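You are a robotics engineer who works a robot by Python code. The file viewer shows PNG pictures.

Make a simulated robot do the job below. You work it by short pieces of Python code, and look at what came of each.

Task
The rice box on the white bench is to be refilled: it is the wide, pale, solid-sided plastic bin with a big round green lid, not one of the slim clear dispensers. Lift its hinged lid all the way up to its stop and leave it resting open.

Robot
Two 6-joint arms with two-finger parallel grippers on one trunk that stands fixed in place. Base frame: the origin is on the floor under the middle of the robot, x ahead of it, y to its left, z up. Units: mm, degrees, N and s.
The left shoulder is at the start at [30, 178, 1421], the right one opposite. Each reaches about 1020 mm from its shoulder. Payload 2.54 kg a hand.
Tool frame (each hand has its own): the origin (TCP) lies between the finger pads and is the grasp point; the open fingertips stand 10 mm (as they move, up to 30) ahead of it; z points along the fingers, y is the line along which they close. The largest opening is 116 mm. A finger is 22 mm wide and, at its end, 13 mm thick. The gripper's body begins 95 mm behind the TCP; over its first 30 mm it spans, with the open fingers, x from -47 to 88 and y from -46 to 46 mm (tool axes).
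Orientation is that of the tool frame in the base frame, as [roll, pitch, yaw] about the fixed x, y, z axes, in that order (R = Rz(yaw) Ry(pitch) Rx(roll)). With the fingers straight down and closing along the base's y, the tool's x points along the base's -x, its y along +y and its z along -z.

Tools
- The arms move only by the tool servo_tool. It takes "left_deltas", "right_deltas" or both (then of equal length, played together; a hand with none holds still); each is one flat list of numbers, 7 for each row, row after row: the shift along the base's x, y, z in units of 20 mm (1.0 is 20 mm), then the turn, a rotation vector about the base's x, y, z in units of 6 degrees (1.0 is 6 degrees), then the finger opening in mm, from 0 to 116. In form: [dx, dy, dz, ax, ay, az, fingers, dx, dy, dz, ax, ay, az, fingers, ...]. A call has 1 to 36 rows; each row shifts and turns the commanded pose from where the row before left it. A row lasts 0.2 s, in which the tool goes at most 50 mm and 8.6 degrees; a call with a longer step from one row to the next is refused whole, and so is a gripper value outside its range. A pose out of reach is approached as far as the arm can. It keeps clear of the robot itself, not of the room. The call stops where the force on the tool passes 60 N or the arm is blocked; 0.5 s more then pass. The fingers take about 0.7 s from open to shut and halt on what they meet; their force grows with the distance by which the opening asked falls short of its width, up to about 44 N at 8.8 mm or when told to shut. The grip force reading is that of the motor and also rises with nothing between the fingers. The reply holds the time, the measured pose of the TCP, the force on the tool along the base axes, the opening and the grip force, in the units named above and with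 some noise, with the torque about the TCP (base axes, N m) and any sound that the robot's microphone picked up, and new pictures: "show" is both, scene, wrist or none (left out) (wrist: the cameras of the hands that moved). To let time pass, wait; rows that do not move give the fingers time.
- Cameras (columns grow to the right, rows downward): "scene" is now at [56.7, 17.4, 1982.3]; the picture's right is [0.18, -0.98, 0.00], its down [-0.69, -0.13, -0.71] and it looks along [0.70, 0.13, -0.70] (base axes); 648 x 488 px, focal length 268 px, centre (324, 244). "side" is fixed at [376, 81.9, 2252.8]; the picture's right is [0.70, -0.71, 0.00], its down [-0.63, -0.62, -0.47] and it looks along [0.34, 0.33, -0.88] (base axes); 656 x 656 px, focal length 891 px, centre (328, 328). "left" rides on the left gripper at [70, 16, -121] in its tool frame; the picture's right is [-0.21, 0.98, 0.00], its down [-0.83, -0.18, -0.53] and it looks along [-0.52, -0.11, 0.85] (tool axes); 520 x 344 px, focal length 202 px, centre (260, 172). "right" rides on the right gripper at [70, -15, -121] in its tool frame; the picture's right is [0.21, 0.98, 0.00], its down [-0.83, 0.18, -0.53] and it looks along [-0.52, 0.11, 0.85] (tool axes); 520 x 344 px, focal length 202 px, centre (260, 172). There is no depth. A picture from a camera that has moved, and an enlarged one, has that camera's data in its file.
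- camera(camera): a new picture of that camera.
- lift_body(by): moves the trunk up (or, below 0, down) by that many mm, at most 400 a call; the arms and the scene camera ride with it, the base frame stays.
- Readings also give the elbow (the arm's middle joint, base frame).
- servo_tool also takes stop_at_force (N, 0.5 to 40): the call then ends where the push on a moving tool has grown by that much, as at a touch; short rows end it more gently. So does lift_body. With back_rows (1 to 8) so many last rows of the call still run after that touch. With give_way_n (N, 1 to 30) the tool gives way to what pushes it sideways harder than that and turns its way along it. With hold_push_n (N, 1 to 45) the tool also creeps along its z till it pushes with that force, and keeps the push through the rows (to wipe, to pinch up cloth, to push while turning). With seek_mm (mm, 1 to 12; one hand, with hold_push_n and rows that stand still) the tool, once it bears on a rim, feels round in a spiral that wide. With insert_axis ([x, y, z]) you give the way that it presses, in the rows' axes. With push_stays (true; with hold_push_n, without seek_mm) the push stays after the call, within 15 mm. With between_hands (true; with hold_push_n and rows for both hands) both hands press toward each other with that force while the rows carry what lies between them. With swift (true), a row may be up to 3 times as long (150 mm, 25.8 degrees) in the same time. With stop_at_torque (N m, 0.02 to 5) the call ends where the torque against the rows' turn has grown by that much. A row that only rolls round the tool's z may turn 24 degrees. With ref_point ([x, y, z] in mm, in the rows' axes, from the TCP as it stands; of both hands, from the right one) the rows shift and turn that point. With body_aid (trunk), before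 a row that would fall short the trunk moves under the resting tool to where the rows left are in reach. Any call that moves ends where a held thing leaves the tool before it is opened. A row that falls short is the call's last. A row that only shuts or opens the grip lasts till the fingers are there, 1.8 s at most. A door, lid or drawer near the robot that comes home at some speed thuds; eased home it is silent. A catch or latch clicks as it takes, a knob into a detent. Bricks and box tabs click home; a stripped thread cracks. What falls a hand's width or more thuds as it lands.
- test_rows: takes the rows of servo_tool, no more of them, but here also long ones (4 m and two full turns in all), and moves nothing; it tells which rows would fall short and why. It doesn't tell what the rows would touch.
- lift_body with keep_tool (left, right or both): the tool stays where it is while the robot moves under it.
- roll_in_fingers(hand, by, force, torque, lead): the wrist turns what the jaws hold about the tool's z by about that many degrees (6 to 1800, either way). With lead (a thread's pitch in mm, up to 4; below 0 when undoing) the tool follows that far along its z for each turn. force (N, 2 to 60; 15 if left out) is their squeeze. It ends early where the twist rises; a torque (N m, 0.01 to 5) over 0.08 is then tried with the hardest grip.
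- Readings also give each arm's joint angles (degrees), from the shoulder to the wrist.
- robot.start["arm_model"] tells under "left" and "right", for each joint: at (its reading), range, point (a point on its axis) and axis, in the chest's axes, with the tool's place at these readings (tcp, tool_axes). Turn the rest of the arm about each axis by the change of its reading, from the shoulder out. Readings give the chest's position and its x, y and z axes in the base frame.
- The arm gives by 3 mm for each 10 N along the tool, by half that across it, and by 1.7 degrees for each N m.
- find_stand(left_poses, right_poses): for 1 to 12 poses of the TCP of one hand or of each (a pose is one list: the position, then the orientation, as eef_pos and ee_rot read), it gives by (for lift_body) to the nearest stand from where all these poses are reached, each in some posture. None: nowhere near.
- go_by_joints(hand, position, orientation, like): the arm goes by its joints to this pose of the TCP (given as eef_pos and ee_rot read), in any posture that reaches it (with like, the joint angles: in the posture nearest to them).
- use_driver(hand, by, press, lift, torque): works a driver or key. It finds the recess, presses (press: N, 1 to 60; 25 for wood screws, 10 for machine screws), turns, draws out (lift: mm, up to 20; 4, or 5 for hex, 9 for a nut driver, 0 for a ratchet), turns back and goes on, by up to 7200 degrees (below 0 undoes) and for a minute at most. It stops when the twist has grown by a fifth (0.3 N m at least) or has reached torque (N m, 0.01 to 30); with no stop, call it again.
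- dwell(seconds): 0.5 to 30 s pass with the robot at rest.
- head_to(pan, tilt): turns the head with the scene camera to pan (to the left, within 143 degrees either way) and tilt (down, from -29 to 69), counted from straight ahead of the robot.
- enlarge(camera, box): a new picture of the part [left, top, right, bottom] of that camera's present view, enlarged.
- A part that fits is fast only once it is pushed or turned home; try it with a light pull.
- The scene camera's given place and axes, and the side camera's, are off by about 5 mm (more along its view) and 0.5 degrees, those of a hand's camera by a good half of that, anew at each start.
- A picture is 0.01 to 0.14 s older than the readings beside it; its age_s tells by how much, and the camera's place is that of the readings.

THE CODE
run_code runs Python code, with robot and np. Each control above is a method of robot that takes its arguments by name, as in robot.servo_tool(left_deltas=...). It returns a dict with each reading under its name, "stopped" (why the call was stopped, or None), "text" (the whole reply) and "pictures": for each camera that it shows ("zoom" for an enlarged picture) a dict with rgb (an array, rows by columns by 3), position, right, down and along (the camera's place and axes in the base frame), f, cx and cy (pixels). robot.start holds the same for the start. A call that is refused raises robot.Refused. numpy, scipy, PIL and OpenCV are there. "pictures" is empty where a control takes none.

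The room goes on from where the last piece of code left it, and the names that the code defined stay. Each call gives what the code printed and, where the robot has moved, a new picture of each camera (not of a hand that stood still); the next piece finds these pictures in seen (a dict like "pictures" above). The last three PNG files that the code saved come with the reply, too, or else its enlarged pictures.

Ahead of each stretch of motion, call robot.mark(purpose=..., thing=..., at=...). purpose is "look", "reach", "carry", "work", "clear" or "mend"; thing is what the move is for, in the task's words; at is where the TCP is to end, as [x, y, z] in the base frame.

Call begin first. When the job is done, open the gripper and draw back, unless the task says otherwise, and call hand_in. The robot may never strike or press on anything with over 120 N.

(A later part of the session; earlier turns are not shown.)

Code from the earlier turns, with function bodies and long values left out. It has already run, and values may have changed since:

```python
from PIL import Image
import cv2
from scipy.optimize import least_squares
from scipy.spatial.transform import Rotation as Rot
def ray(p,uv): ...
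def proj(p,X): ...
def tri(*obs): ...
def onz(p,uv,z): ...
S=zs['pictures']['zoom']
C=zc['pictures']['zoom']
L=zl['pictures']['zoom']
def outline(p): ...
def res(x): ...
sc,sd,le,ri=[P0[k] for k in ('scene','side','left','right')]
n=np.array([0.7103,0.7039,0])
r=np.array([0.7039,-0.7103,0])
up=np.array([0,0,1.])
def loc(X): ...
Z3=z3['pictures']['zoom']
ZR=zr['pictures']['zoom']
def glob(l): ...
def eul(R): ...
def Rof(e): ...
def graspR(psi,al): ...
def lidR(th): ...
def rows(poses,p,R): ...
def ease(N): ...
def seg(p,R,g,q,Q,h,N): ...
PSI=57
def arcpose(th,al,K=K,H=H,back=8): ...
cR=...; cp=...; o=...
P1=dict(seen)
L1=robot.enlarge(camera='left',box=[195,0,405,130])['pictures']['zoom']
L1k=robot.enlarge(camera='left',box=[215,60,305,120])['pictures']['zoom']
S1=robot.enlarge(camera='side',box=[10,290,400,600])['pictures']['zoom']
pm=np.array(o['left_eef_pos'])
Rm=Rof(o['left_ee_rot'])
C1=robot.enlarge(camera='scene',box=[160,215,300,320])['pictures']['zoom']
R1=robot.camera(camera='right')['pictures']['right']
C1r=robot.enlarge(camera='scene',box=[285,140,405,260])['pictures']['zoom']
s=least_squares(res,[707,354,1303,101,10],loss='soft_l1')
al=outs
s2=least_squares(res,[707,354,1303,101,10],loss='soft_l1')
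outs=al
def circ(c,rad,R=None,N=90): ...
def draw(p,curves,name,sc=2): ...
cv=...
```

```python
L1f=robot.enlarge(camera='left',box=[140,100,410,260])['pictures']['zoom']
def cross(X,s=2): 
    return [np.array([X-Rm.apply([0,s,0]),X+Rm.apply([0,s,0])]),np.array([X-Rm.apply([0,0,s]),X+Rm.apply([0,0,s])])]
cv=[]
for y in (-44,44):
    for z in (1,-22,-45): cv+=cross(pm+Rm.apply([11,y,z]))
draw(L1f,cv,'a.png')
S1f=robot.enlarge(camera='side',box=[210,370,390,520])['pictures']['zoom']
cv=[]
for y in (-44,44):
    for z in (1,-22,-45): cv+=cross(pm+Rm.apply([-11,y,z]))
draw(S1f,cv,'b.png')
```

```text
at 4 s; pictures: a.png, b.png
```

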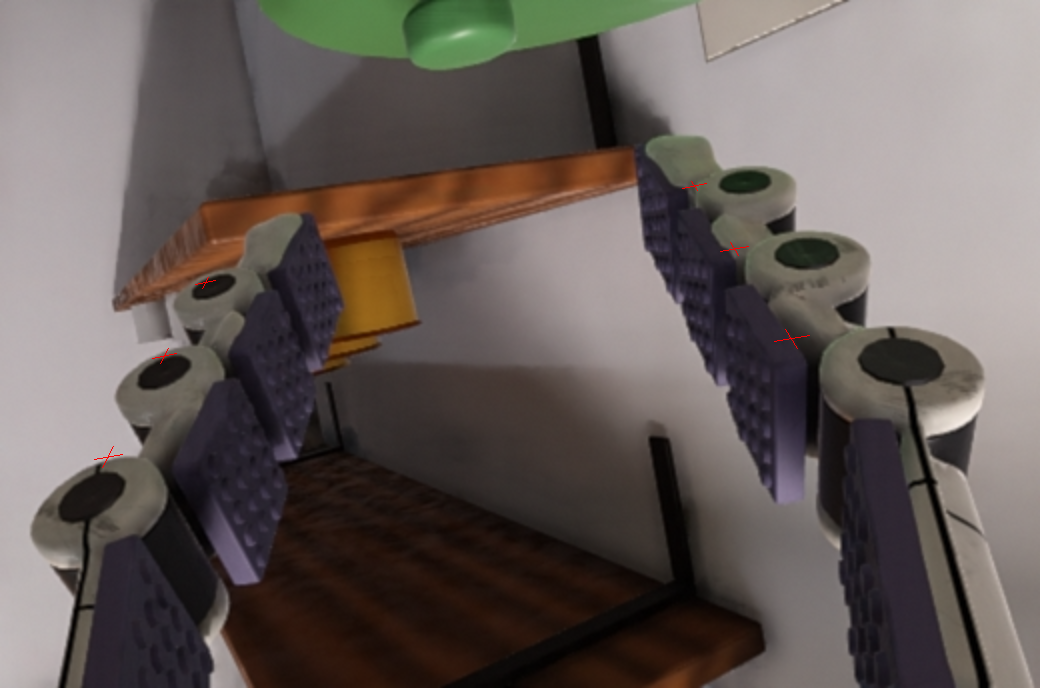

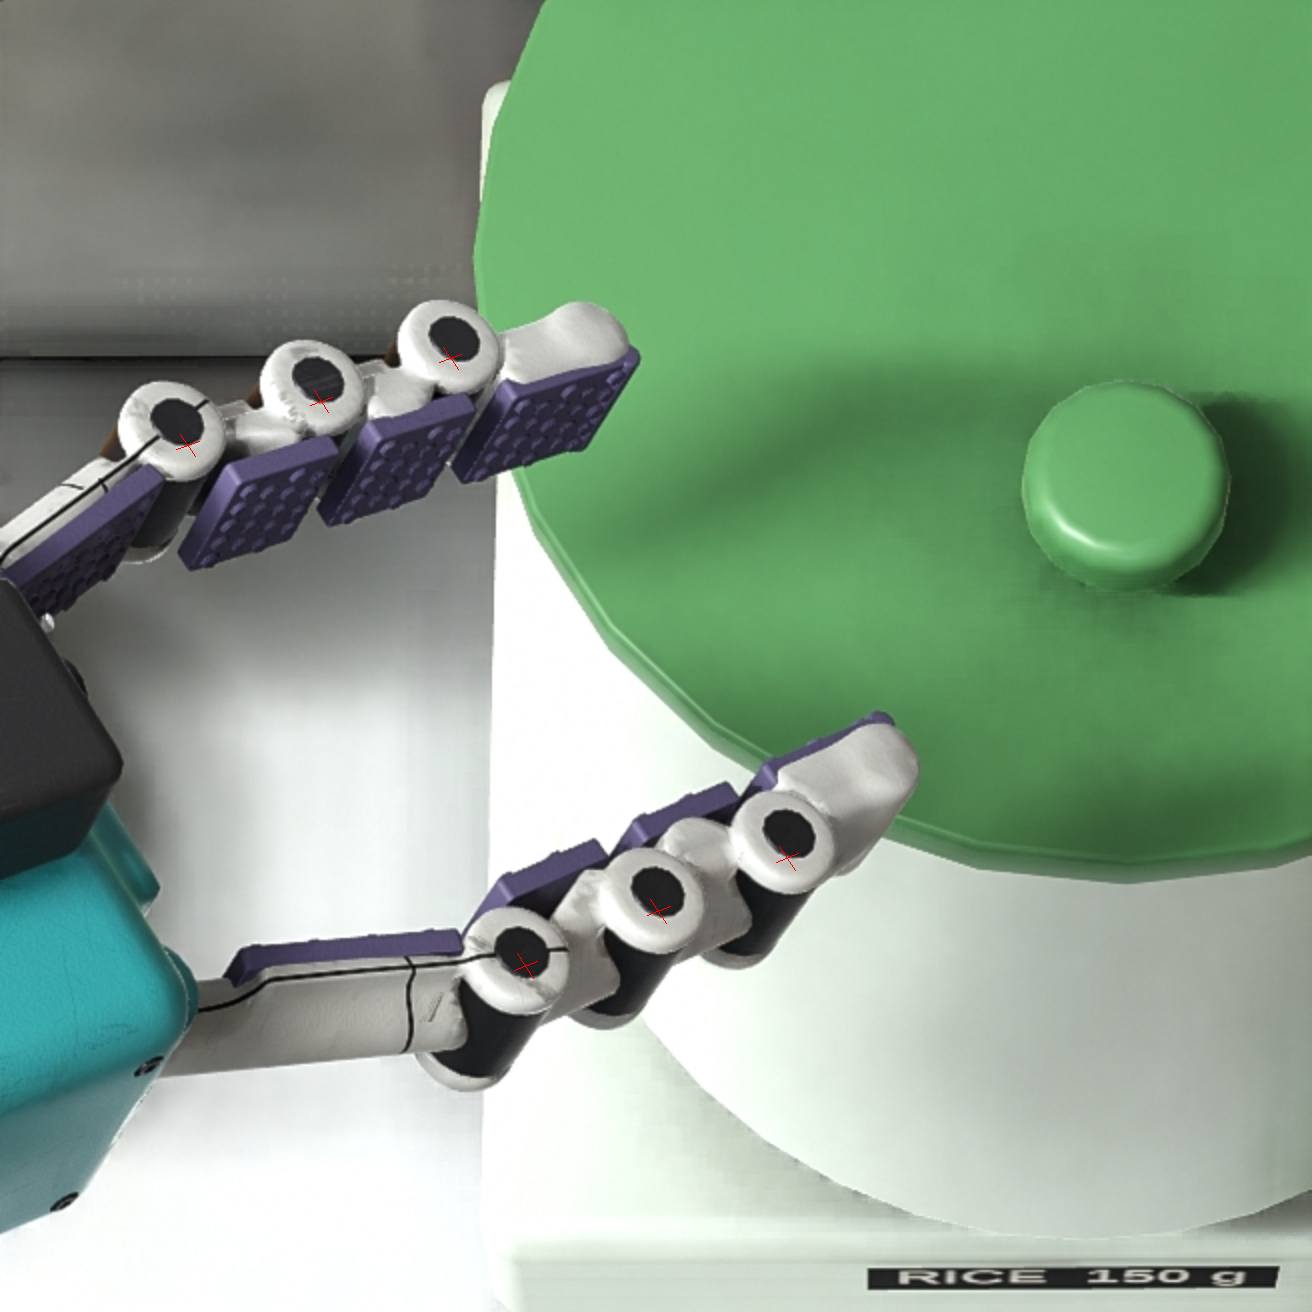

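```python
def fix(p,e):
    B=np.c_[p['right'],p['down'],p['along']];B2=B@Rot.from_rotvec(np.radians(e[3:6])).as_matrix()
    q=dict(p);q['position']=p['position']+B@e[:3];q['right'],q['down'],q['along']=B2.T;return q
def silres(p,o,c,Rr,t,R=None):
    nn=up if R is None else R.apply(up)
    pts=proj(p,np.r_[circ(c,Rr,R,120),circ(np.asarray(c)-nn*t,Rr,R,120)])
    from scipy.spatial import ConvexHull
    eq=ConvexHull(pts).equations
    return ((o+0.5)@eq[:,:2].T+eq[:,2]).max(1)
capsL={-1:[(213,286),(163,372),(92,496)],1:[(745,182),(806,254),(901,362)]}
capsS={1:[(454,339),(319,379),(177,421)],-1:[(788,833),(658,890),(521,952)]}
capsC={-1:[(479,161),(458,172),(437,184)],1:[(364,126),(342,134)]}
def ba(x,show=False):
    eS,eC,eL=x[0:6],x[6:12],x[12:18];c=x[18:21];Rr,t=x[21:23];k=x[23:26];tc=x[26:29];tj=x[29:32];hx,hy=x[32:34];zz=x[34:37];kd=x[37]
    rr={'prior':np.r_[eS/[4,4,7,.4,.4,.4],eC/[4,4,7,.4,.4,.4],eL/[2.5,2.5,4,.3,.3,.3]]}
    f=[]
    for caps,p,e,sx,m,w in ((capsL,L1f,eL,1,2,1.5),(capsS,S1f,eS,-1,2,1.5),(capsC,C1,eC,-1,1,1.5)):
        for sy,l in caps.items():
            for z,uv in zip(zz,l): f+=list((proj(fix(p,e),pm+Rm.apply([sx*hx,sy*hy,z]))-np.array(uv)/m)/w)
    rr['caps']=np.array(f)
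    for i,((p,o_),e) in enumerate(zip(outs,(eS,eC,eL,eL))): rr['sil%d'%i]=silres(fix(p,e),o_[::len(o_)//24],c,Rr,t)/2
    rr['knob']=np.concatenate([(proj(fix(p,e),k)-uv)/2 for p,e,uv in ((S,eS,(326,390)),(C,eC,(323.5,154)),(L,eL,(201.5,210)),(L1k,eL,(262,253)))])
    rr['kd']=np.array([kd*p['f']/((k-up*5-fix(p,e)['position'])@p['along'])-w for p,e,w in ((S,eS,89),(L1k,eL,168))])/2
    rr['tile']=np.concatenate([(proj(fix(p,e),X)-uv)/2 for p,e,X,uv in ((sd,eS,tc,(475,248)),(L1,eL,tc,(318,264)),(le,eL,tc,(290,261)),(Z3,eC,tc,(186,343)),(sd,eS,tj,(359,248)),(L1,eL,tj,(482,191)),(L,eL,tj,(451,302)),(C,eC,tj,(208,23)))])
    if show: print({a:round(float(np.sqrt(np.mean(b**2))),2) for a,b in rr.items()})
    return np.concatenate(list(rr.values()))
x0=np.r_[np.zeros(18),708,355,1300,102,10,674,321,1330,955,389,1297,850,497,1297,11,44,1,-22,-45,32]
B=least_squares(ba,x0,loss='soft_l1',diff_step=None,x_scale=1.0);x=B.x;ba(x,True)
eS,eC,eL=x[0:6],x[6:12],x[12:18]
print(eS,eC,eL);print('lid',x[18:23],loc(x[18:21]),'knob',x[23:26],loc(x[23:26]),x[37]);print('tiles',loc(x[26:29]),loc(x[29:32]),'caps',x[32:37])
print(np.sqrt(np.diag(np.linalg.inv(B.jac.T@B.jac)))[18:])
k=x[23:26]
cv=[circ(x[18:21],x[21]),circ(x[18:21]-up*x[22],x[21]),circ(k,14),circ(k-up*11,16),circ([k[0],k[1],x[20]],8)]
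draw(fix(L1,eL),cv,'a.png')
```

```text
{'prior': 0.85, 'caps': 0.76, 'sil0': 0.56, 'sil1': 0.45, 'sil2': 0.27, 'sil3': 0.69, 'knob': 0.59, 'kd': 0.09, 'tile': 0.37}
[-2.4  2.2  2.8 -0.1  0.   0. ] [ 1.5 -2.6 -2.1 -0.3  0.2  0.2] [-4.6 -0.3  9.3  0.3 -0.2  0. ]
lid [ 704.1  352.9 1301.7  101.2    8.9] [  -1.3   -3.8 1301.7] knob [ 668.4  317.7 1331.4] [  -1.4  -53.9 1331.4] 31.73760702626105
tiles [ 145.8  192.5 1299.2] [  -1.3  193.6 1298.8] caps [ 12.3  44.   -1.4 -25.2 -49.4]
[1.9 0.7 1.  0.5 0.9 1.9 0.7 0.9 4.3 1.8 2.3 3.4 1.6 1.9 0.7 0.3 1.8 1.7
 1.7 0.4]
at 4 s; pictures: a.png
```

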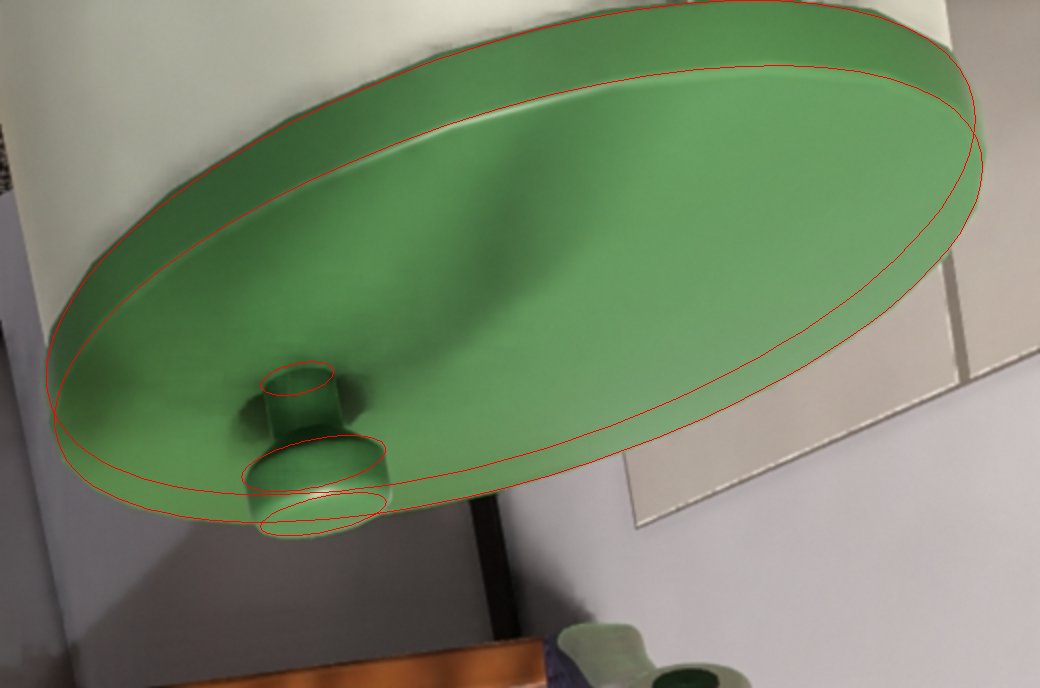

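```python
LC=x[18:21].copy();LR,LT=x[21],x[22];KT=x[23:26].copy()
K=np.array([668.6,317.7,1326.]);H=glob([0,97.5,1295])
def arcpose(th,al,back=12):
    Gx=graspR(PSI,al);Tx=K-Gx.apply([0,0,back])
    return H+lidR(th).apply(Tx-H),lidR(th)*Gx
T,G=arcpose(0,8)
ps=seg(cp,cR,62,T,G,52,7)+[(T,G,28)]
t=robot.test_rows(left_deltas=rows(ps+[(*arcpose(t,8-13*t/95),28) for t in np.linspace(4,95,20)],cp,cR));print(t['text'])
if 'every row' in t['text']:
    robot.mark(purpose='reach',thing='knob of the rice box lid',at=[float(v) for v in T])
    o=robot.servo_tool(left_deltas=rows(ps,cp,cR));print(o['text']);cp,cR=T,G;print(T,eul(G))
```

```text
every row is in reach
clock: 6.7
left_eef_pos: [654.1, 320.9, 1328.9]
left_ee_rot: [-180.0, 82.5, 168.5]
left_ft_force: [2.8, 8.9, 2.3]
left_moment: [0.02, -0.04, 0.09]
left_opening: 31.2
left_gripper_force: 13.8
left_joint angles: [26.1, 43.0, 0.0, 164.7, 77.8, 38.2, -80.5]
left_elbow: [245.0, 282.7, 1678.2]
right_eef_pos: [428.5, 50.4, 1638.8]
right_ee_rot: [-179.9, 0.0, 180.0]
right_ft_force: [0.8, -0.6, -0.5]
right_moment: [-0.01, 0.0, 0.02]
right_opening: 116.0
right_gripper_force: 0.1
right_joint angles: [-29.6, 7.6, 0.0, 69.6, 0.0, 89.9, 29.6]
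right_elbow: [71.0, -155.0, 1771.6]
left joints allow a turn about the tool's z of: [90.0, -250.0]
trunk travel left (down, up): [-469.0, 71.0]
chest position: [3.5, 3.0, 1419.3]
chest axes: [[1.0, 0.0002, -0.0026], [-0.0002, 1.0, -0.0026], [0.0026, 0.0026, 1.0]]
head pan, tilt: [10.5, 44.4]
[ 657.   320.2 1327.7] [180.   82.  167.7]
at 7 s; pictures: scene, left, side
```

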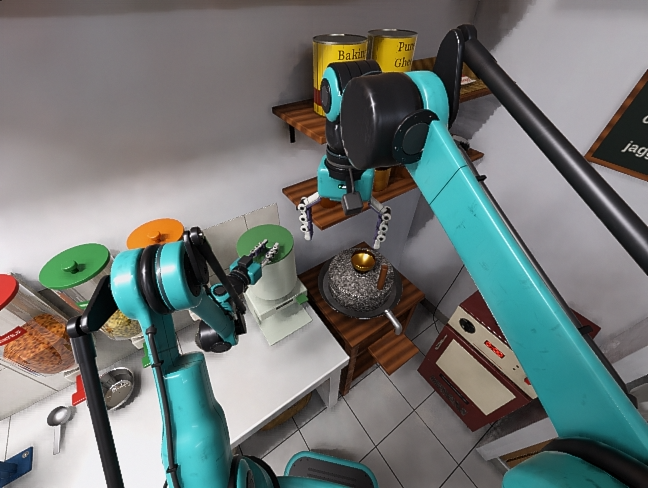

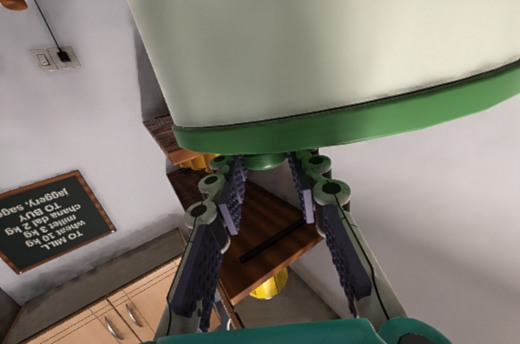

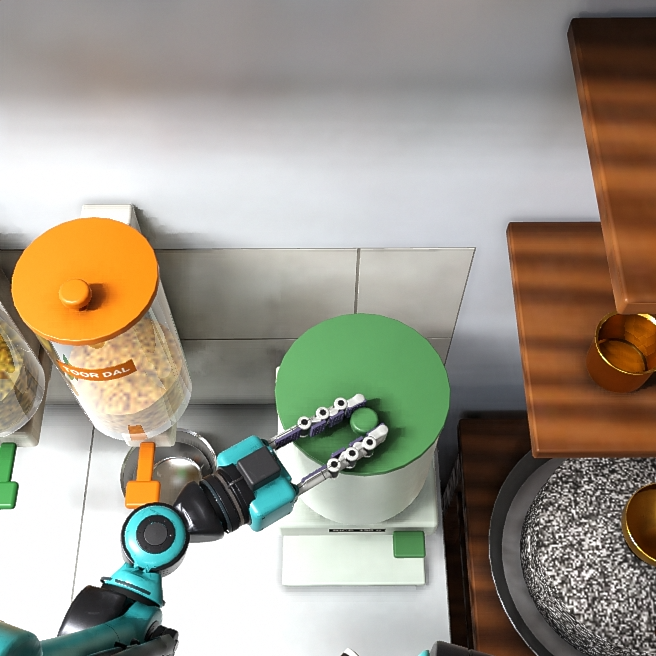

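```python
pm2=np.array(o['left_eef_pos']);F=np.array(o['left_ft_force'])
cp=pm2-np.array([0.3,1.5,0.3])
BK=15
K=pm2+np.array([0,0.3,0])+G.apply([0,0,BK]);print(K,loc(K))
alf=lambda t:8-13*min(t,90)/90
ths=[1.5,5,10,16,22,27,30]
ps=[(*arcpose(t,alf(t),BK),28) for t in ths]
robot.mark(purpose='work',thing='hinged lid of the rice box',at=[float(v) for v in arcpose(95,-5,BK)[0]])
o=robot.servo_tool(left_deltas=rows(ps,cp,cR));print(o['text']);cp,cR=ps[-1][:2];print(cp,eul(cR))
def rep(th):
    F=np.array(o['left_ft_force']);Rl=lidR(th)
    print('F radial,normal,r',np.array([F@Rl.apply(-n),F@Rl.apply(up),F@r]))
rep(30)
S2=robot.enlarge(camera='side',box=[220,270,480,530])['pictures']['zoom']
C2=robot.enlarge(camera='scene',box=[200,190,330,310])['pictures']['zoom']
def lidcv(th,H=H):
    Rl=lidR(th);f=lambda X:H+Rl.apply(X-H)
    return [circ(f(LC),LR,Rl),circ(f(LC-up*LT),LR,Rl),circ(f(KT),14,Rl)]
draw(fix(S2,eS),lidcv(30),'a.png',1);draw(fix(C2,eC),lidcv(30),'b.png',1)
```

```text
[ 668.6  318.  1326.8] [  -1.5  -53.6 1326.8]
clock: 8.7
left_eef_pos: [679.1, 345.7, 1403.7]
left_ee_rot: [-128.0, 57.6, -141.3]
left_ft_force: [-6.6, -1.4, 2.0]
left_moment: [-0.2, 0.06, -0.15]
left_opening: 31.2
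left_gripper_force: 13.5
left_joint angles: [29.1, 28.9, 0.0, 138.2, 64.5, 49.8, -46.4]
left_elbow: [178.0, 259.5, 1734.7]
right_eef_pos: [427.1, 48.6, 1637.8]
right_ee_rot: [-179.9, 0.1, 180.0]
right_ft_force: [-0.6, -1.3, 0.3]
right_moment: [-0.03, -0.01, -0.01]
right_opening: 116.0
right_gripper_force: 0.0
right_joint angles: [-29.7, 8.0, 0.0, 69.7, 0.0, 90.0, 29.7]
right_elbow: [72.9, -152.7, 1772.6]
left joints allow a turn about the tool's z of: [120.0, -210.0]
trunk travel left (down, up): [-469.0, 71.0]
chest position: [1.2, 1.8, 1419.4]
chest axes: [[1.0, -0.0001, -0.0013], [0.0001, 1.0, -0.0009], [0.0013, 0.0009, 1.0]]
head pan, tilt: [10.5, 44.4]
[ 680.8  347.8 1403. ] [-128.    57.9 -141. ]
F radial,normal,r [ 5.9 -1.1 -3.7]
at 9 s; pictures: scene, left, side, a.png, b.png
```

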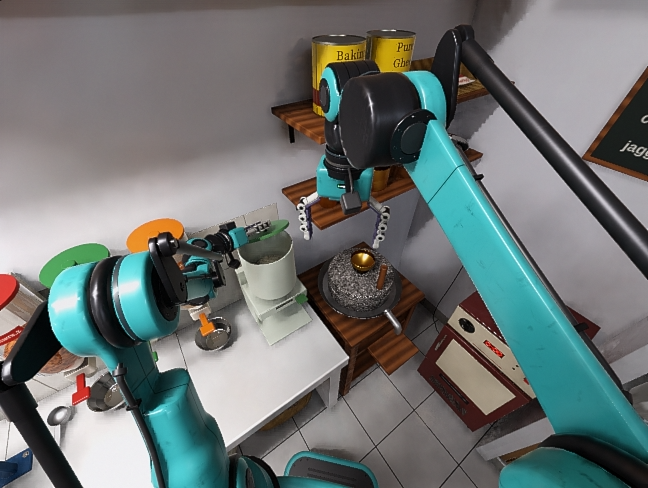

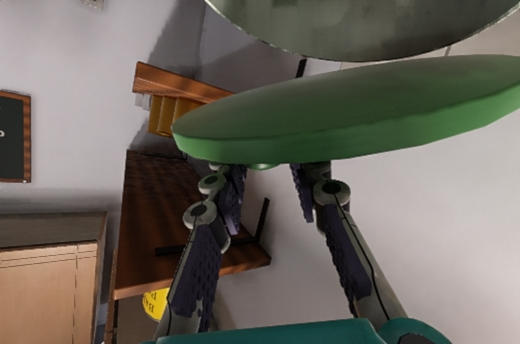

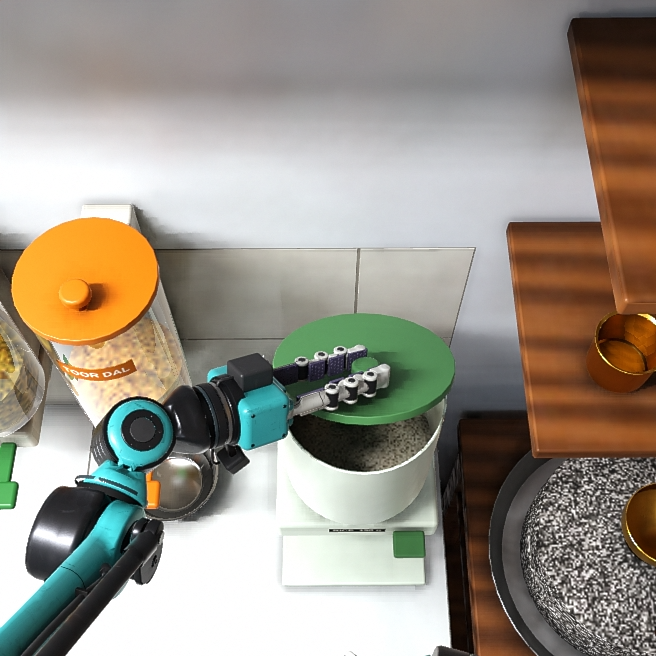

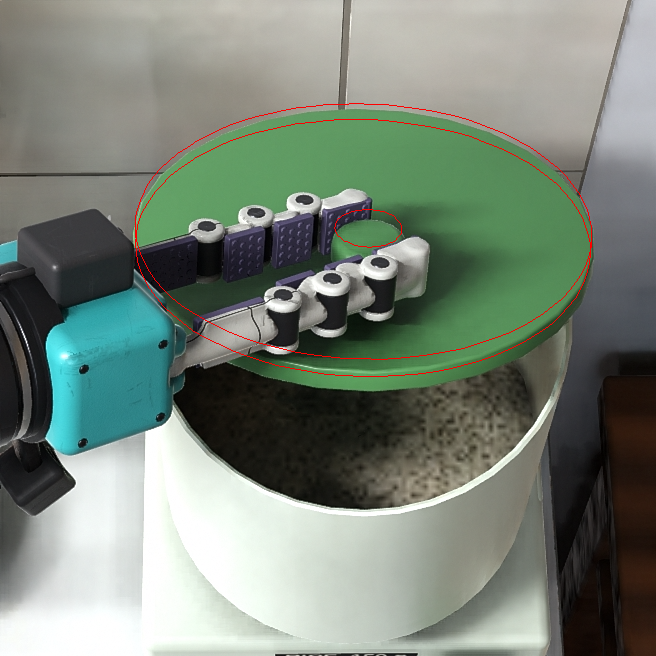

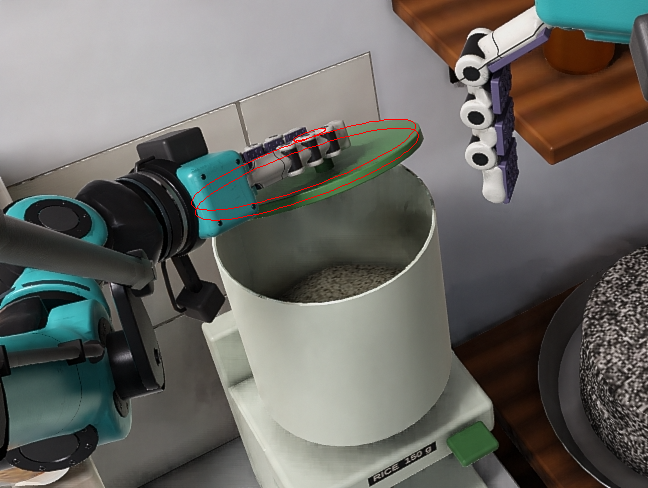

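```python
L2=seen['left']
def pick(p,f): o_=outline(p); return o_[[bool(f(*q)) for q in o_]]
oS=pick(S2,lambda u,v:(v<210 and u>150) or u>310)
oC=pick(C2,lambda u,v:u>362)
oL=pick(L2,lambda u,v:u<515 and (v<135 or u>350))
obs30=[(fix(S2,eS),oS),(fix(C2,eC),oC),(fix(L2,eL),oL)]
print([len(b) for a,b in obs30],C2['position'])
def fitres(th,Hh,obs,kn=None):
    Rl=lidR(th);c=Hh+Rl.apply(LC-Hh)
    rr=[silres(p,o_[::max(1,len(o_)//25)],c,LR,LT,Rl) for p,o_ in obs]
    if kn: rr+=[2*(proj(p,Hh+Rl.apply(KT-Hh))-uv) for p,uv in kn]
    return np.concatenate(rr)
for ob in (obs30,obs30[:1],obs30[::2]):
    f=least_squares(lambda y:fitres(y[0],glob([0,y[1],y[2]]),ob),[30,97,1296],loss='soft_l1');print(f.x,np.std(f.fun))
```

```text
[1373, 155, 388] [  55.5   17.2 1982.3]
[  30.8   77.9 1284.9] 34.26362033594366
[  32.9   93.1 1302.7] 48.42404944848634
[  30.9   77.1 1284.8] 41.32931979814682
at 9 s; pictures: none, as the robot has not moved
```

```python
def near(p,o_,th,tol,Hh=None):
    Hh=H if Hh is None else Hh
    Rl=lidR(th);return o_[np.abs(silres(p,o_,Hh+Rl.apply(LC-Hh),LR,LT,Rl))<tol]
obs30=[(p,near(p,o_,30,17)) for p,o_ in obs30]
kn30=[(fix(S2,eS),(367,238))]
for ob in (obs30,obs30[:2],obs30[::2]):
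    f=least_squares(lambda y:fitres(y[0],glob([0,y[1],y[2]]),ob,kn30),[30,97,1296],loss='soft_l1');print(f.x,np.std(f.fun))
y=f.x;Hh=glob([0,y[1],y[2]])
draw(fix(S2,eS),lidcv(y[0],Hh),'a.png',1);draw(fix(C2,eC),lidcv(y[0],Hh),'b.png',1);draw(fix(L2,eL),lidcv(y[0],Hh),'c.png',2)
```

```text
[  29.4  102.2 1307.1] 3.703510781184234
[  29.4   97.8 1302.9] 4.2699801168186555
[  29.4  102.6 1307.1] 4.167707613162978
at 9 s; pictures: a.png, b.png, c.png
```

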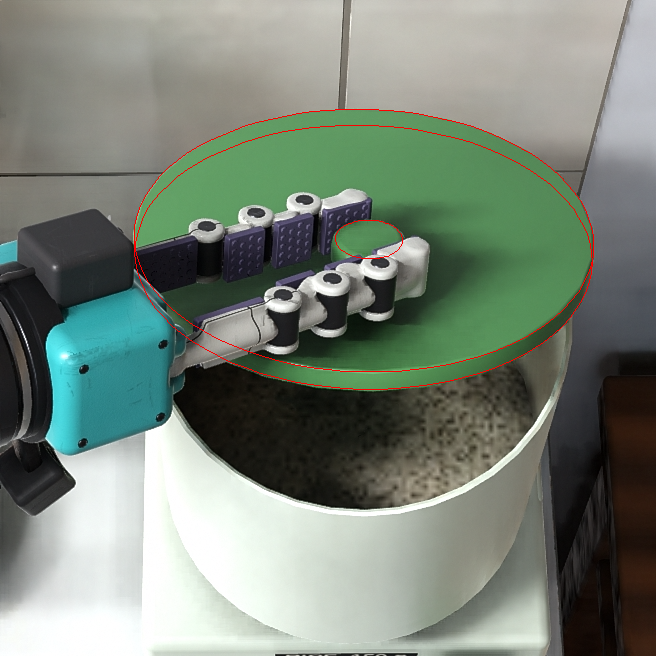

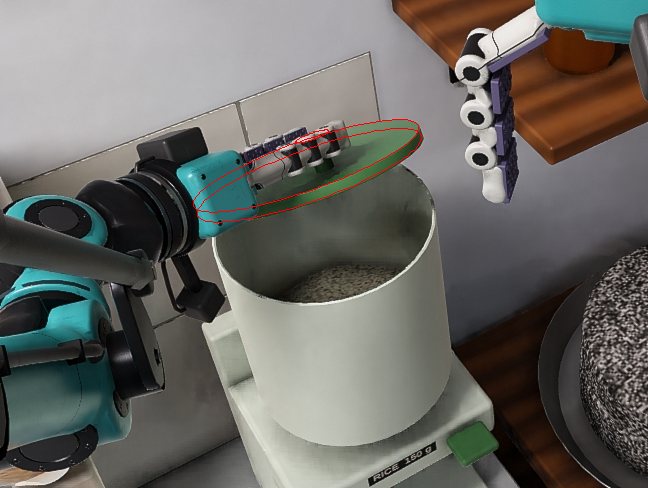

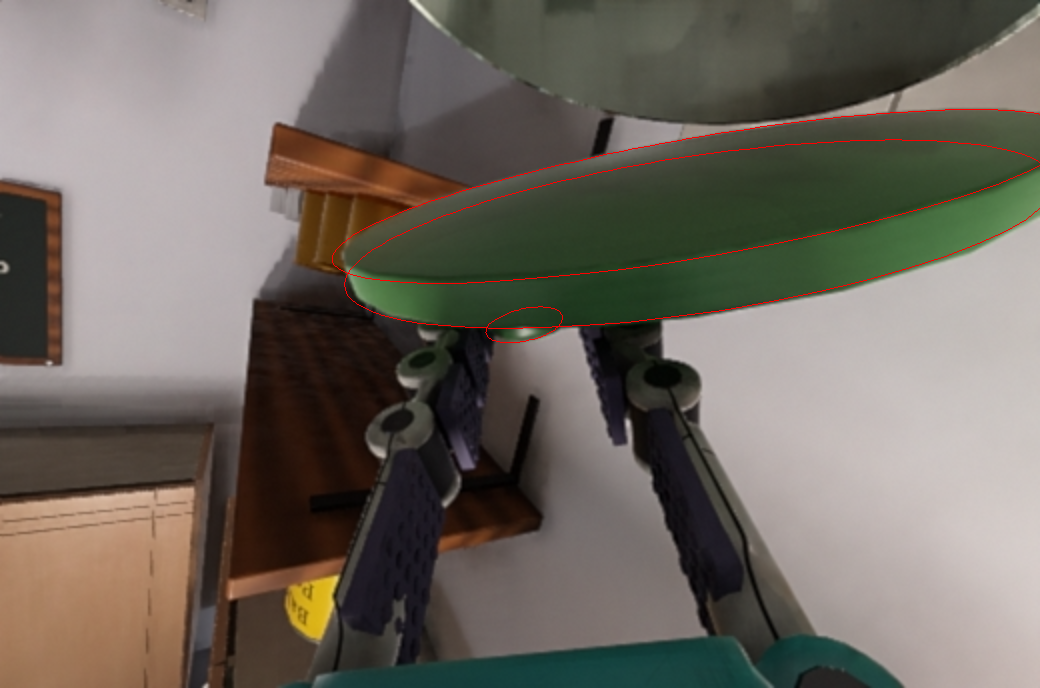

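```python
H=glob([0,98,1302]);K=K-0.5*r
ths=[33,38,45,53,61,69,76,81,84]
ps=[(*arcpose(t,alf(t),BK),28) for t in ths]
t=robot.test_rows(left_deltas=rows(ps+[(*arcpose(t,-5,BK),28) for t in (90,94,97,100)],cp,cR));print(t['text'])
robot.mark(purpose='work',thing='hinged lid of the rice box',at=[float(v) for v in arcpose(96,-5,BK)[0]])
o=robot.servo_tool(left_deltas=rows(ps,cp,cR));print(o['text']);cp,cR=ps[-1][:2];print(cp,eul(cR))
rep(84)
S3=robot.enlarge(camera='side',box=[130,130,480,480])['pictures']['zoom']
C3=robot.enlarge(camera='scene',box=[170,140,320,280])['pictures']['zoom']
R3=robot.enlarge(camera='right',box=[300,150,520,344])['pictures']['zoom']
draw(fix(S3,eS),lidcv(84,H),'a.png',1);draw(fix(C3,eC),lidcv(84,H),'b.png',1);draw(R3,[],'c.png',2)
```

```text
left hand would fall short: row 13 (row 13: the arm is stretched; short by 5.0 mm and 2.0 degrees; the last pose is in reach with the trunk moved by 50.0 mm; with body_aid the robot looks for a place from which the rows are in reach)
clock: 11.0
left_eef_pos: [768.7, 437.0, 1466.0]
left_ee_rot: [-122.1, 8.1, -131.8]
left_ft_force: [-3.1, 2.6, 7.9]
left_moment: [-0.11, -0.02, -0.05]
left_opening: 31.2
left_gripper_force: 13.3
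left_joint angles: [33.8, 48.4, 0.0, 100.2, 56.7, 73.3, 0.9]
left_elbow: [250.8, 325.5, 1656.4]
right_eef_pos: [426.8, 48.5, 1637.9]
right_ee_rot: [-179.9, 0.1, 180.0]
right_ft_force: [-0.2, -0.7, 0.0]
right_moment: [-0.02, -0.03, 0.01]
right_opening: 116.0
right_gripper_force: 0.1
right_joint angles: [-29.6, 7.7, 0.0, 69.7, 0.0, 89.9, 29.6]
right_elbow: [70.3, -158.1, 1770.5]
left joints allow a turn about the tool's z of: [170.0, -170.0]
trunk travel left (down, up): [-469.0, 71.0]
chest position: [1.3, 2.1, 1419.8]
chest axes: [[1.0, 0.0001, -0.0016], [-0.0001, 1.0, -0.0016], [0.0016, 0.0016, 1.0]]
head pan, tilt: [10.5, 44.4]
[ 772.   438.9 1463.3] [-122.6    8.2 -131.8]
F radial,normal,r [ 7.9  0.5 -4. ]
at 11 s; pictures: scene, left, side, a.png, b.png, c.png
```

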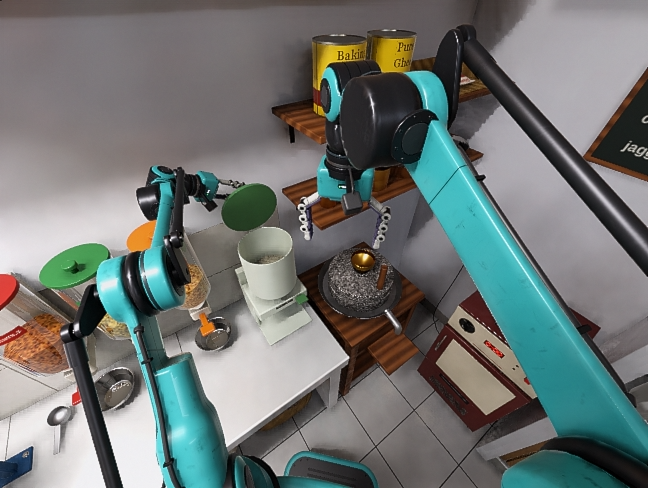

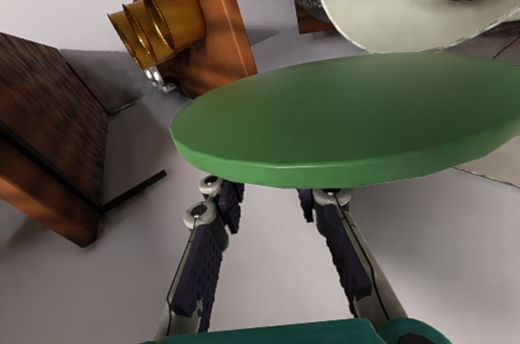

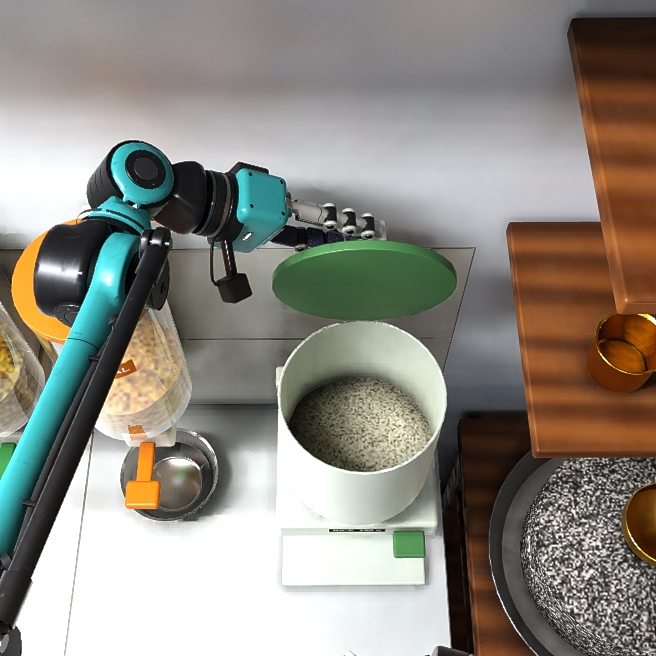

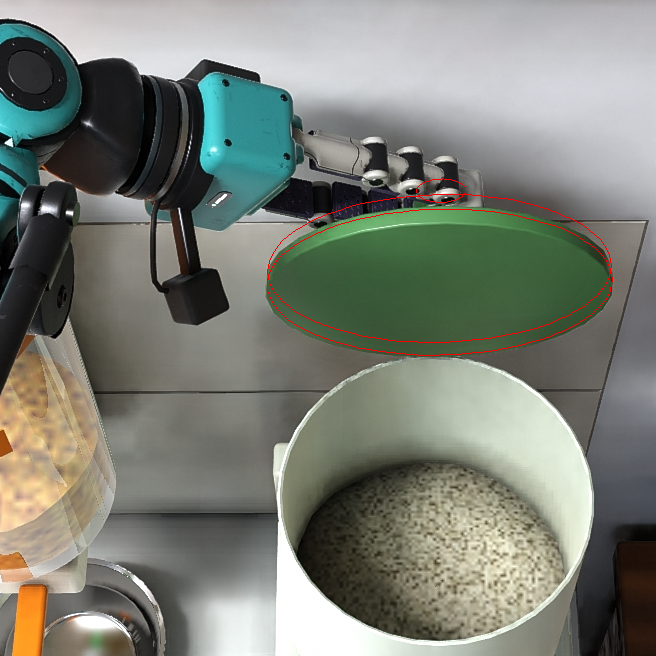

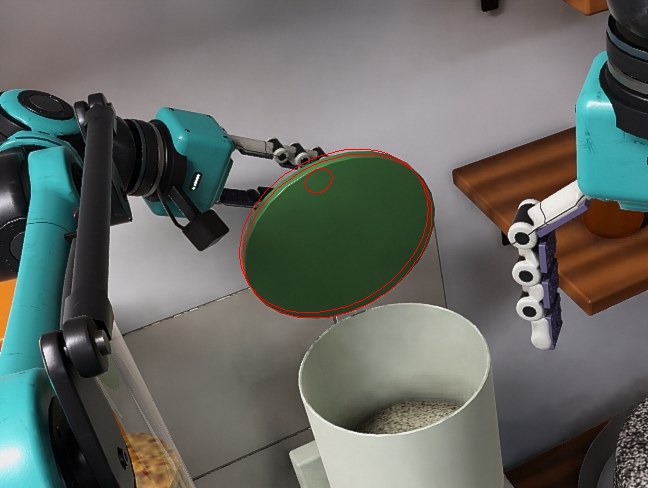

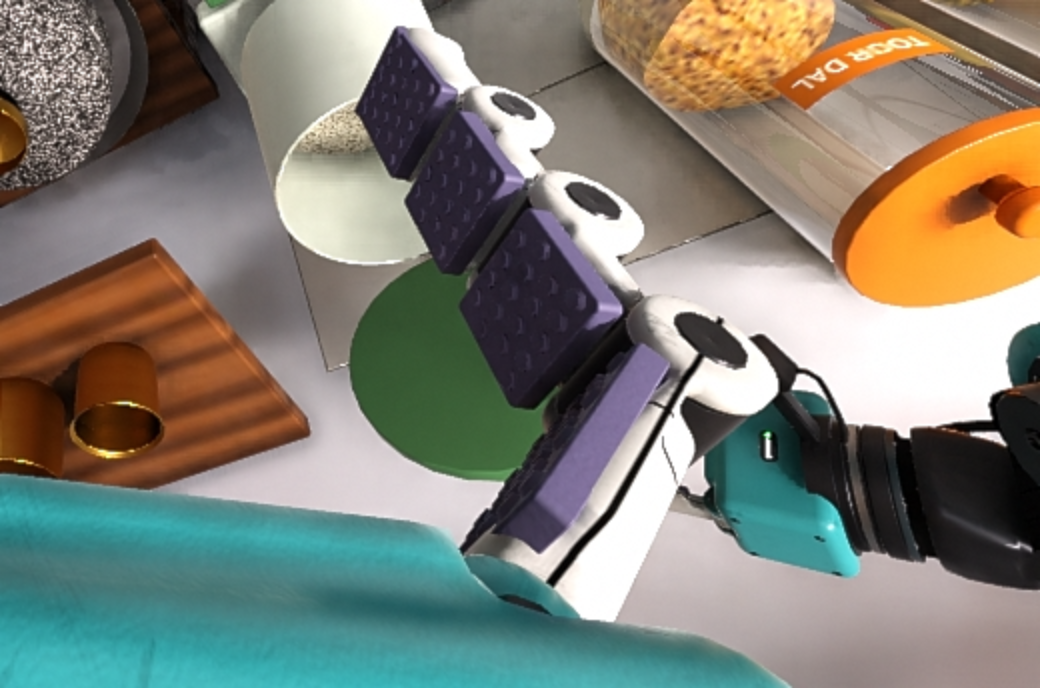

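```python
L3=seen['left']
def outline2(p,a=12,b=10):
    im=p['rgb'].astype(int)
    m=((im[...,1]-im[...,0]>a)&(im[...,1]-im[...,2]>b)).astype(np.uint8)
    cs,_=cv2.findContours(m,cv2.RETR_EXTERNAL,cv2.CHAIN_APPROX_NONE)
    return max(cs,key=cv2.contourArea)[:,0,:].astype(float)
oL=outline2(L3);oL=oL[(oL[:,0]<515)&(oL[:,1]>110)]
obs84=[(fix(S3,eS),outline2(S3)),(fix(C3,eC),outline2(C3)),(fix(L3,eL),oL)]
obs84=[(p,near(p,o_,83,12,H)) for p,o_ in obs84];print([len(b) for a,b in obs84])
for ob in (obs84[:2],obs84):
    f=least_squares(lambda y:fitres(y[0],glob([0,y[1],y[2]]),ob),[83,98,1302],loss='soft_l1');print(f.x,np.std(f.fun))
y=f.x;Hh=glob([0,y[1],y[2]])
pm3=np.array(o['left_eef_pos']);Rm3=Rof(o['left_ee_rot'])
print('knob head in tool',Rm3.inv().apply(Hh+lidR(y[0]).apply(KT-5.5*up-Hh)-pm3),'lid normal in tool',(Rm3.inv().apply(lidR(y[0]).apply(up))).round(3).tolist())
for yy in (-28,28):
  for zz in (-22,-46,-62): print(yy,zz,(pm3+Rm3.apply([12.3,yy,zz])-(Hh+lidR(y[0]).apply(LC-Hh)))@lidR(y[0]).apply(up))
print('shelf backs',loc(tri((fix(sd,eS),(509,223)),(fix(C3,eC),(453,171)))[0]),loc(tri((fix(sd,eS),(572,19)),(fix(Z3,eC),(176,164)))[0]))
for th in (84,94,96,98,100):
    q,Q=arcpose(th,-5.5,BK);print(th,[round(loc(q+Q.apply(v))[1]) for v in ([-47,-12,-105],[-47,-12,-140],[-30,-46,-140],[-45,-45,-245])])
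```

```text
[771, 502, 380]
[  82.3   98.4 1304.9] 1.2658744375342164
[  83.7   98.5 1305.6] 3.037603254207365
knob head in tool [ 1.1 -1.9 15.5] lid normal in tool [-0.998, -0.005, 0.067]
-28 -22 10.647328211492828
-28 -46 9.029166449152026
-28 -62 7.950391940924745
28 -22 10.34594802498153
28 -46 8.727786262640729
28 -62 7.649011754413449
shelf backs [ 178.3  189.3 1359.3] [ 176.1  184.9 1680.6]
84 [134, 128, 109, 108]
94 [174, 172, 157, 166]
96 [182, 180, 166, 177]
98 [189, 189, 176, 189]
100 [197, 197, 185, 200]
at 11 s; pictures: none, as the robot has not moved
```

```python
H=glob([0,98.4,1304.5])
cp=pm3-np.array([-0.4,0.4,1.0])
print(cp-arcpose(83,-4.1,BK)[0])
ps=[(*arcpose(t,a,BK),28) for t,a in ((86,-4.8),(89,-5.4),(92,-6),(94.5,-6.5),(96.5,-6.8),(98,-7))]
t=robot.test_rows(left_deltas=rows(ps,cp,cR));print(t['text'])
robot.mark(purpose='work',thing='hinged lid of the rice box',at=[float(v) for v in ps[-1][0]])
o=robot.servo_tool(left_deltas=rows(ps,cp,cR),stop_at_force=5);print(o['text']);print(ps[-1][0],eul(ps[-1][1]))
rep(98)
def measure(th0,boxS=[130,110,480,460],boxC=[170,140,320,280]):
    Sx=fix(robot.enlarge(camera='side',box=boxS)['pictures']['zoom'],eS)
    Cx=fix(robot.enlarge(camera='scene',box=boxC)['pictures']['zoom'],eC)
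    ob=[(Sx,outline2(Sx)),(Cx,outline2(Cx))]
    f=least_squares(lambda y:fitres(y[0],H,ob),[th0],loss='cauchy');print('lid angle',f.x,np.median(np.abs(f.fun)))
    draw(Sx,lidcv(f.x[0],H),'a.png',1);draw(Cx,lidcv(f.x[0],H),'b.png',1)
    return f.x[0]
th=measure(97)
```

```text
[ 0.6  1.2 -1. ]
every row is in reach
clock: 13.4
left_eef_pos: [796.1, 463.3, 1461.6]
left_ee_rot: [-123.9, -3.5, -129.4]
left_ft_force: [0.4, 0.9, 2.2]
left_moment: [0.04, 0.01, -0.05]
left_opening: 31.2
left_gripper_force: 12.6
left_joint angles: [34.4, 61.9, 0.0, 87.5, 55.5, 78.3, 11.8]
left_elbow: [284.7, 349.8, 1589.4]
right_eef_pos: [429.6, 48.2, 1639.5]
right_ee_rot: [-179.9, 0.0, 180.0]
right_ft_force: [0.3, -0.2, -0.6]
right_moment: [0.0, -0.04, 0.01]
right_opening: 116.0
right_gripper_force: 0.1
right_joint angles: [-29.6, 7.6, 0.0, 69.6, 0.0, 89.9, 29.6]
right_elbow: [70.3, -158.1, 1770.5]
left joints allow a turn about the tool's z of: [180.0, -160.0]
trunk travel left (down, up): [-469.0, 71.0]
chest position: [3.7, 1.8, 1419.4]
chest axes: [[1.0, -0.0001, -0.0028], [0.0001, 1.0, -0.002], [0.0028, 0.002, 1.0]]
head pan, tilt: [10.5, 44.4]
stopped in row 6 (left hand): the force on the tool changed by as much as was asked; the commanded pose now lies on the row's line, as far along as the tool got
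[ 797.6  464.2 1460.2] [-123.6   -4.2 -129.4]
F radial,normal,r [ 2.3  0.6 -0.4]
lid angle [95.1] 0.5748231593506219
at 13 s; pictures: scene, left, side, a.png, b.png
```

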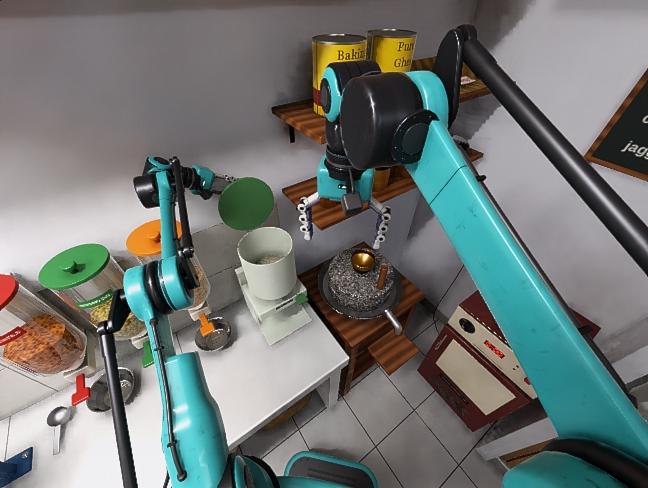

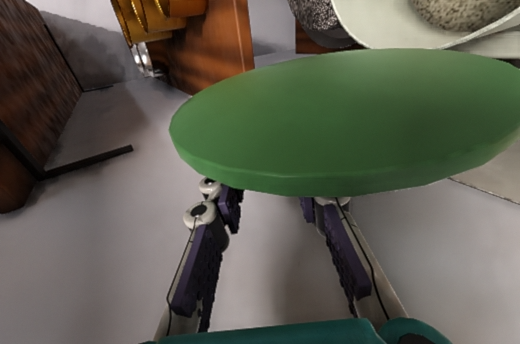

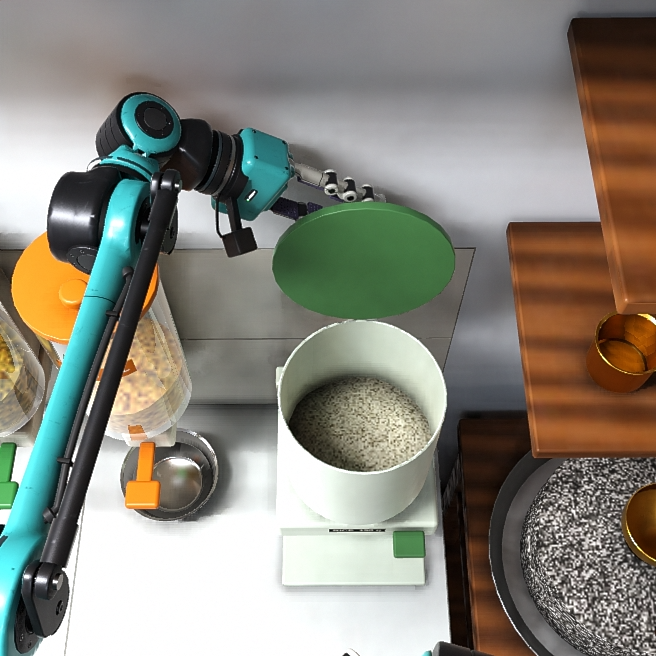

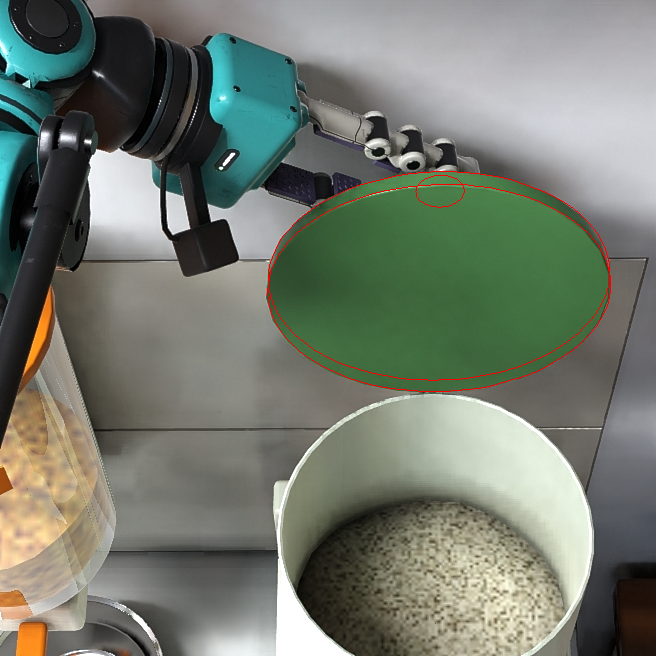

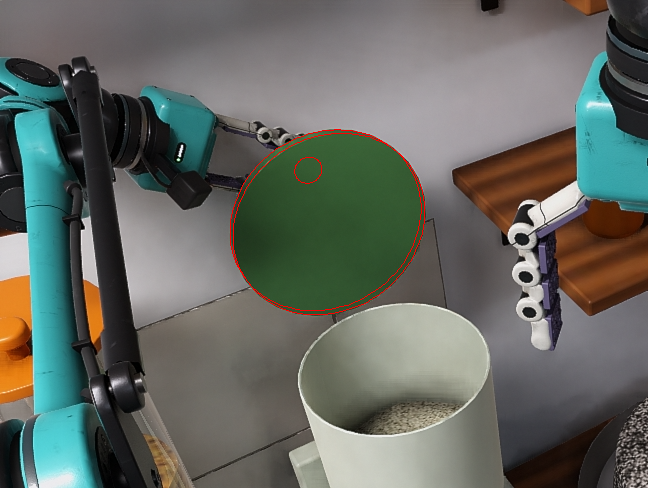

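```python
cp=np.array(o['left_eef_pos']);cR=Rof(o['left_ee_rot'])
print([round(loc(cp+cR.apply(v))[1]) for v in ([-47,-12,-105],[-47,-12,-140],[-30,-46,-140],[-45,-45,-245],[-11,-30,29])])
robot.mark(purpose='clear',thing='knob of the rice box lid',at=[float(v) for v in cp])
o=robot.servo_tool(left_deltas=[0,0,0,0,0,0,46]);print(o['text'])
th=measure(97)
```

```text
[182, 180, 167, 176, 155]
clock: 14.2
left_eef_pos: [796.0, 461.1, 1460.0]
left_ee_rot: [-123.4, -3.0, -129.4]
left_ft_force: [0.0, 0.0, 0.6]
left_mean force: [0.25, 0.17, 1.04]
left_moment: [-0.02, 0.03, 0.01]
left_opening: 46.3
left_gripper_force: 0.2
left_joint angles: [34.3, 61.5, 0.0, 88.4, 55.8, 78.0, 11.6]
left_elbow: [286.5, 351.9, 1588.5]
right_eef_pos: [427.0, 48.1, 1637.5]
right_ee_rot: [-179.9, 0.0, 180.0]
right_ft_force: [-0.7, -0.5, -0.9]
right_mean force: [-0.09, -0.03, -0.05]
right_moment: [0.02, -0.02, 0.01]
right_opening: 116.0
right_gripper_force: 0.1
right_joint angles: [-29.7, 7.5, 0.0, 69.6, 0.0, 89.9, 29.7]
right_elbow: [69.3, -154.9, 1774.3]
left joints allow a turn about the tool's z of: [180.0, -160.0]
trunk travel left (down, up): [-469.0, 71.0]
chest position: [3.8, 1.5, 1419.3]
chest axes: [[1.0, -0.0001, -0.0029], [0.0001, 1.0, -0.0018], [0.0029, 0.0018, 1.0]]
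head pan, tilt: [10.5, 44.4]
lid angle [94.9] 0.5181953025978032
at 14 s; pictures: scene, left, side, a.png, b.png
```

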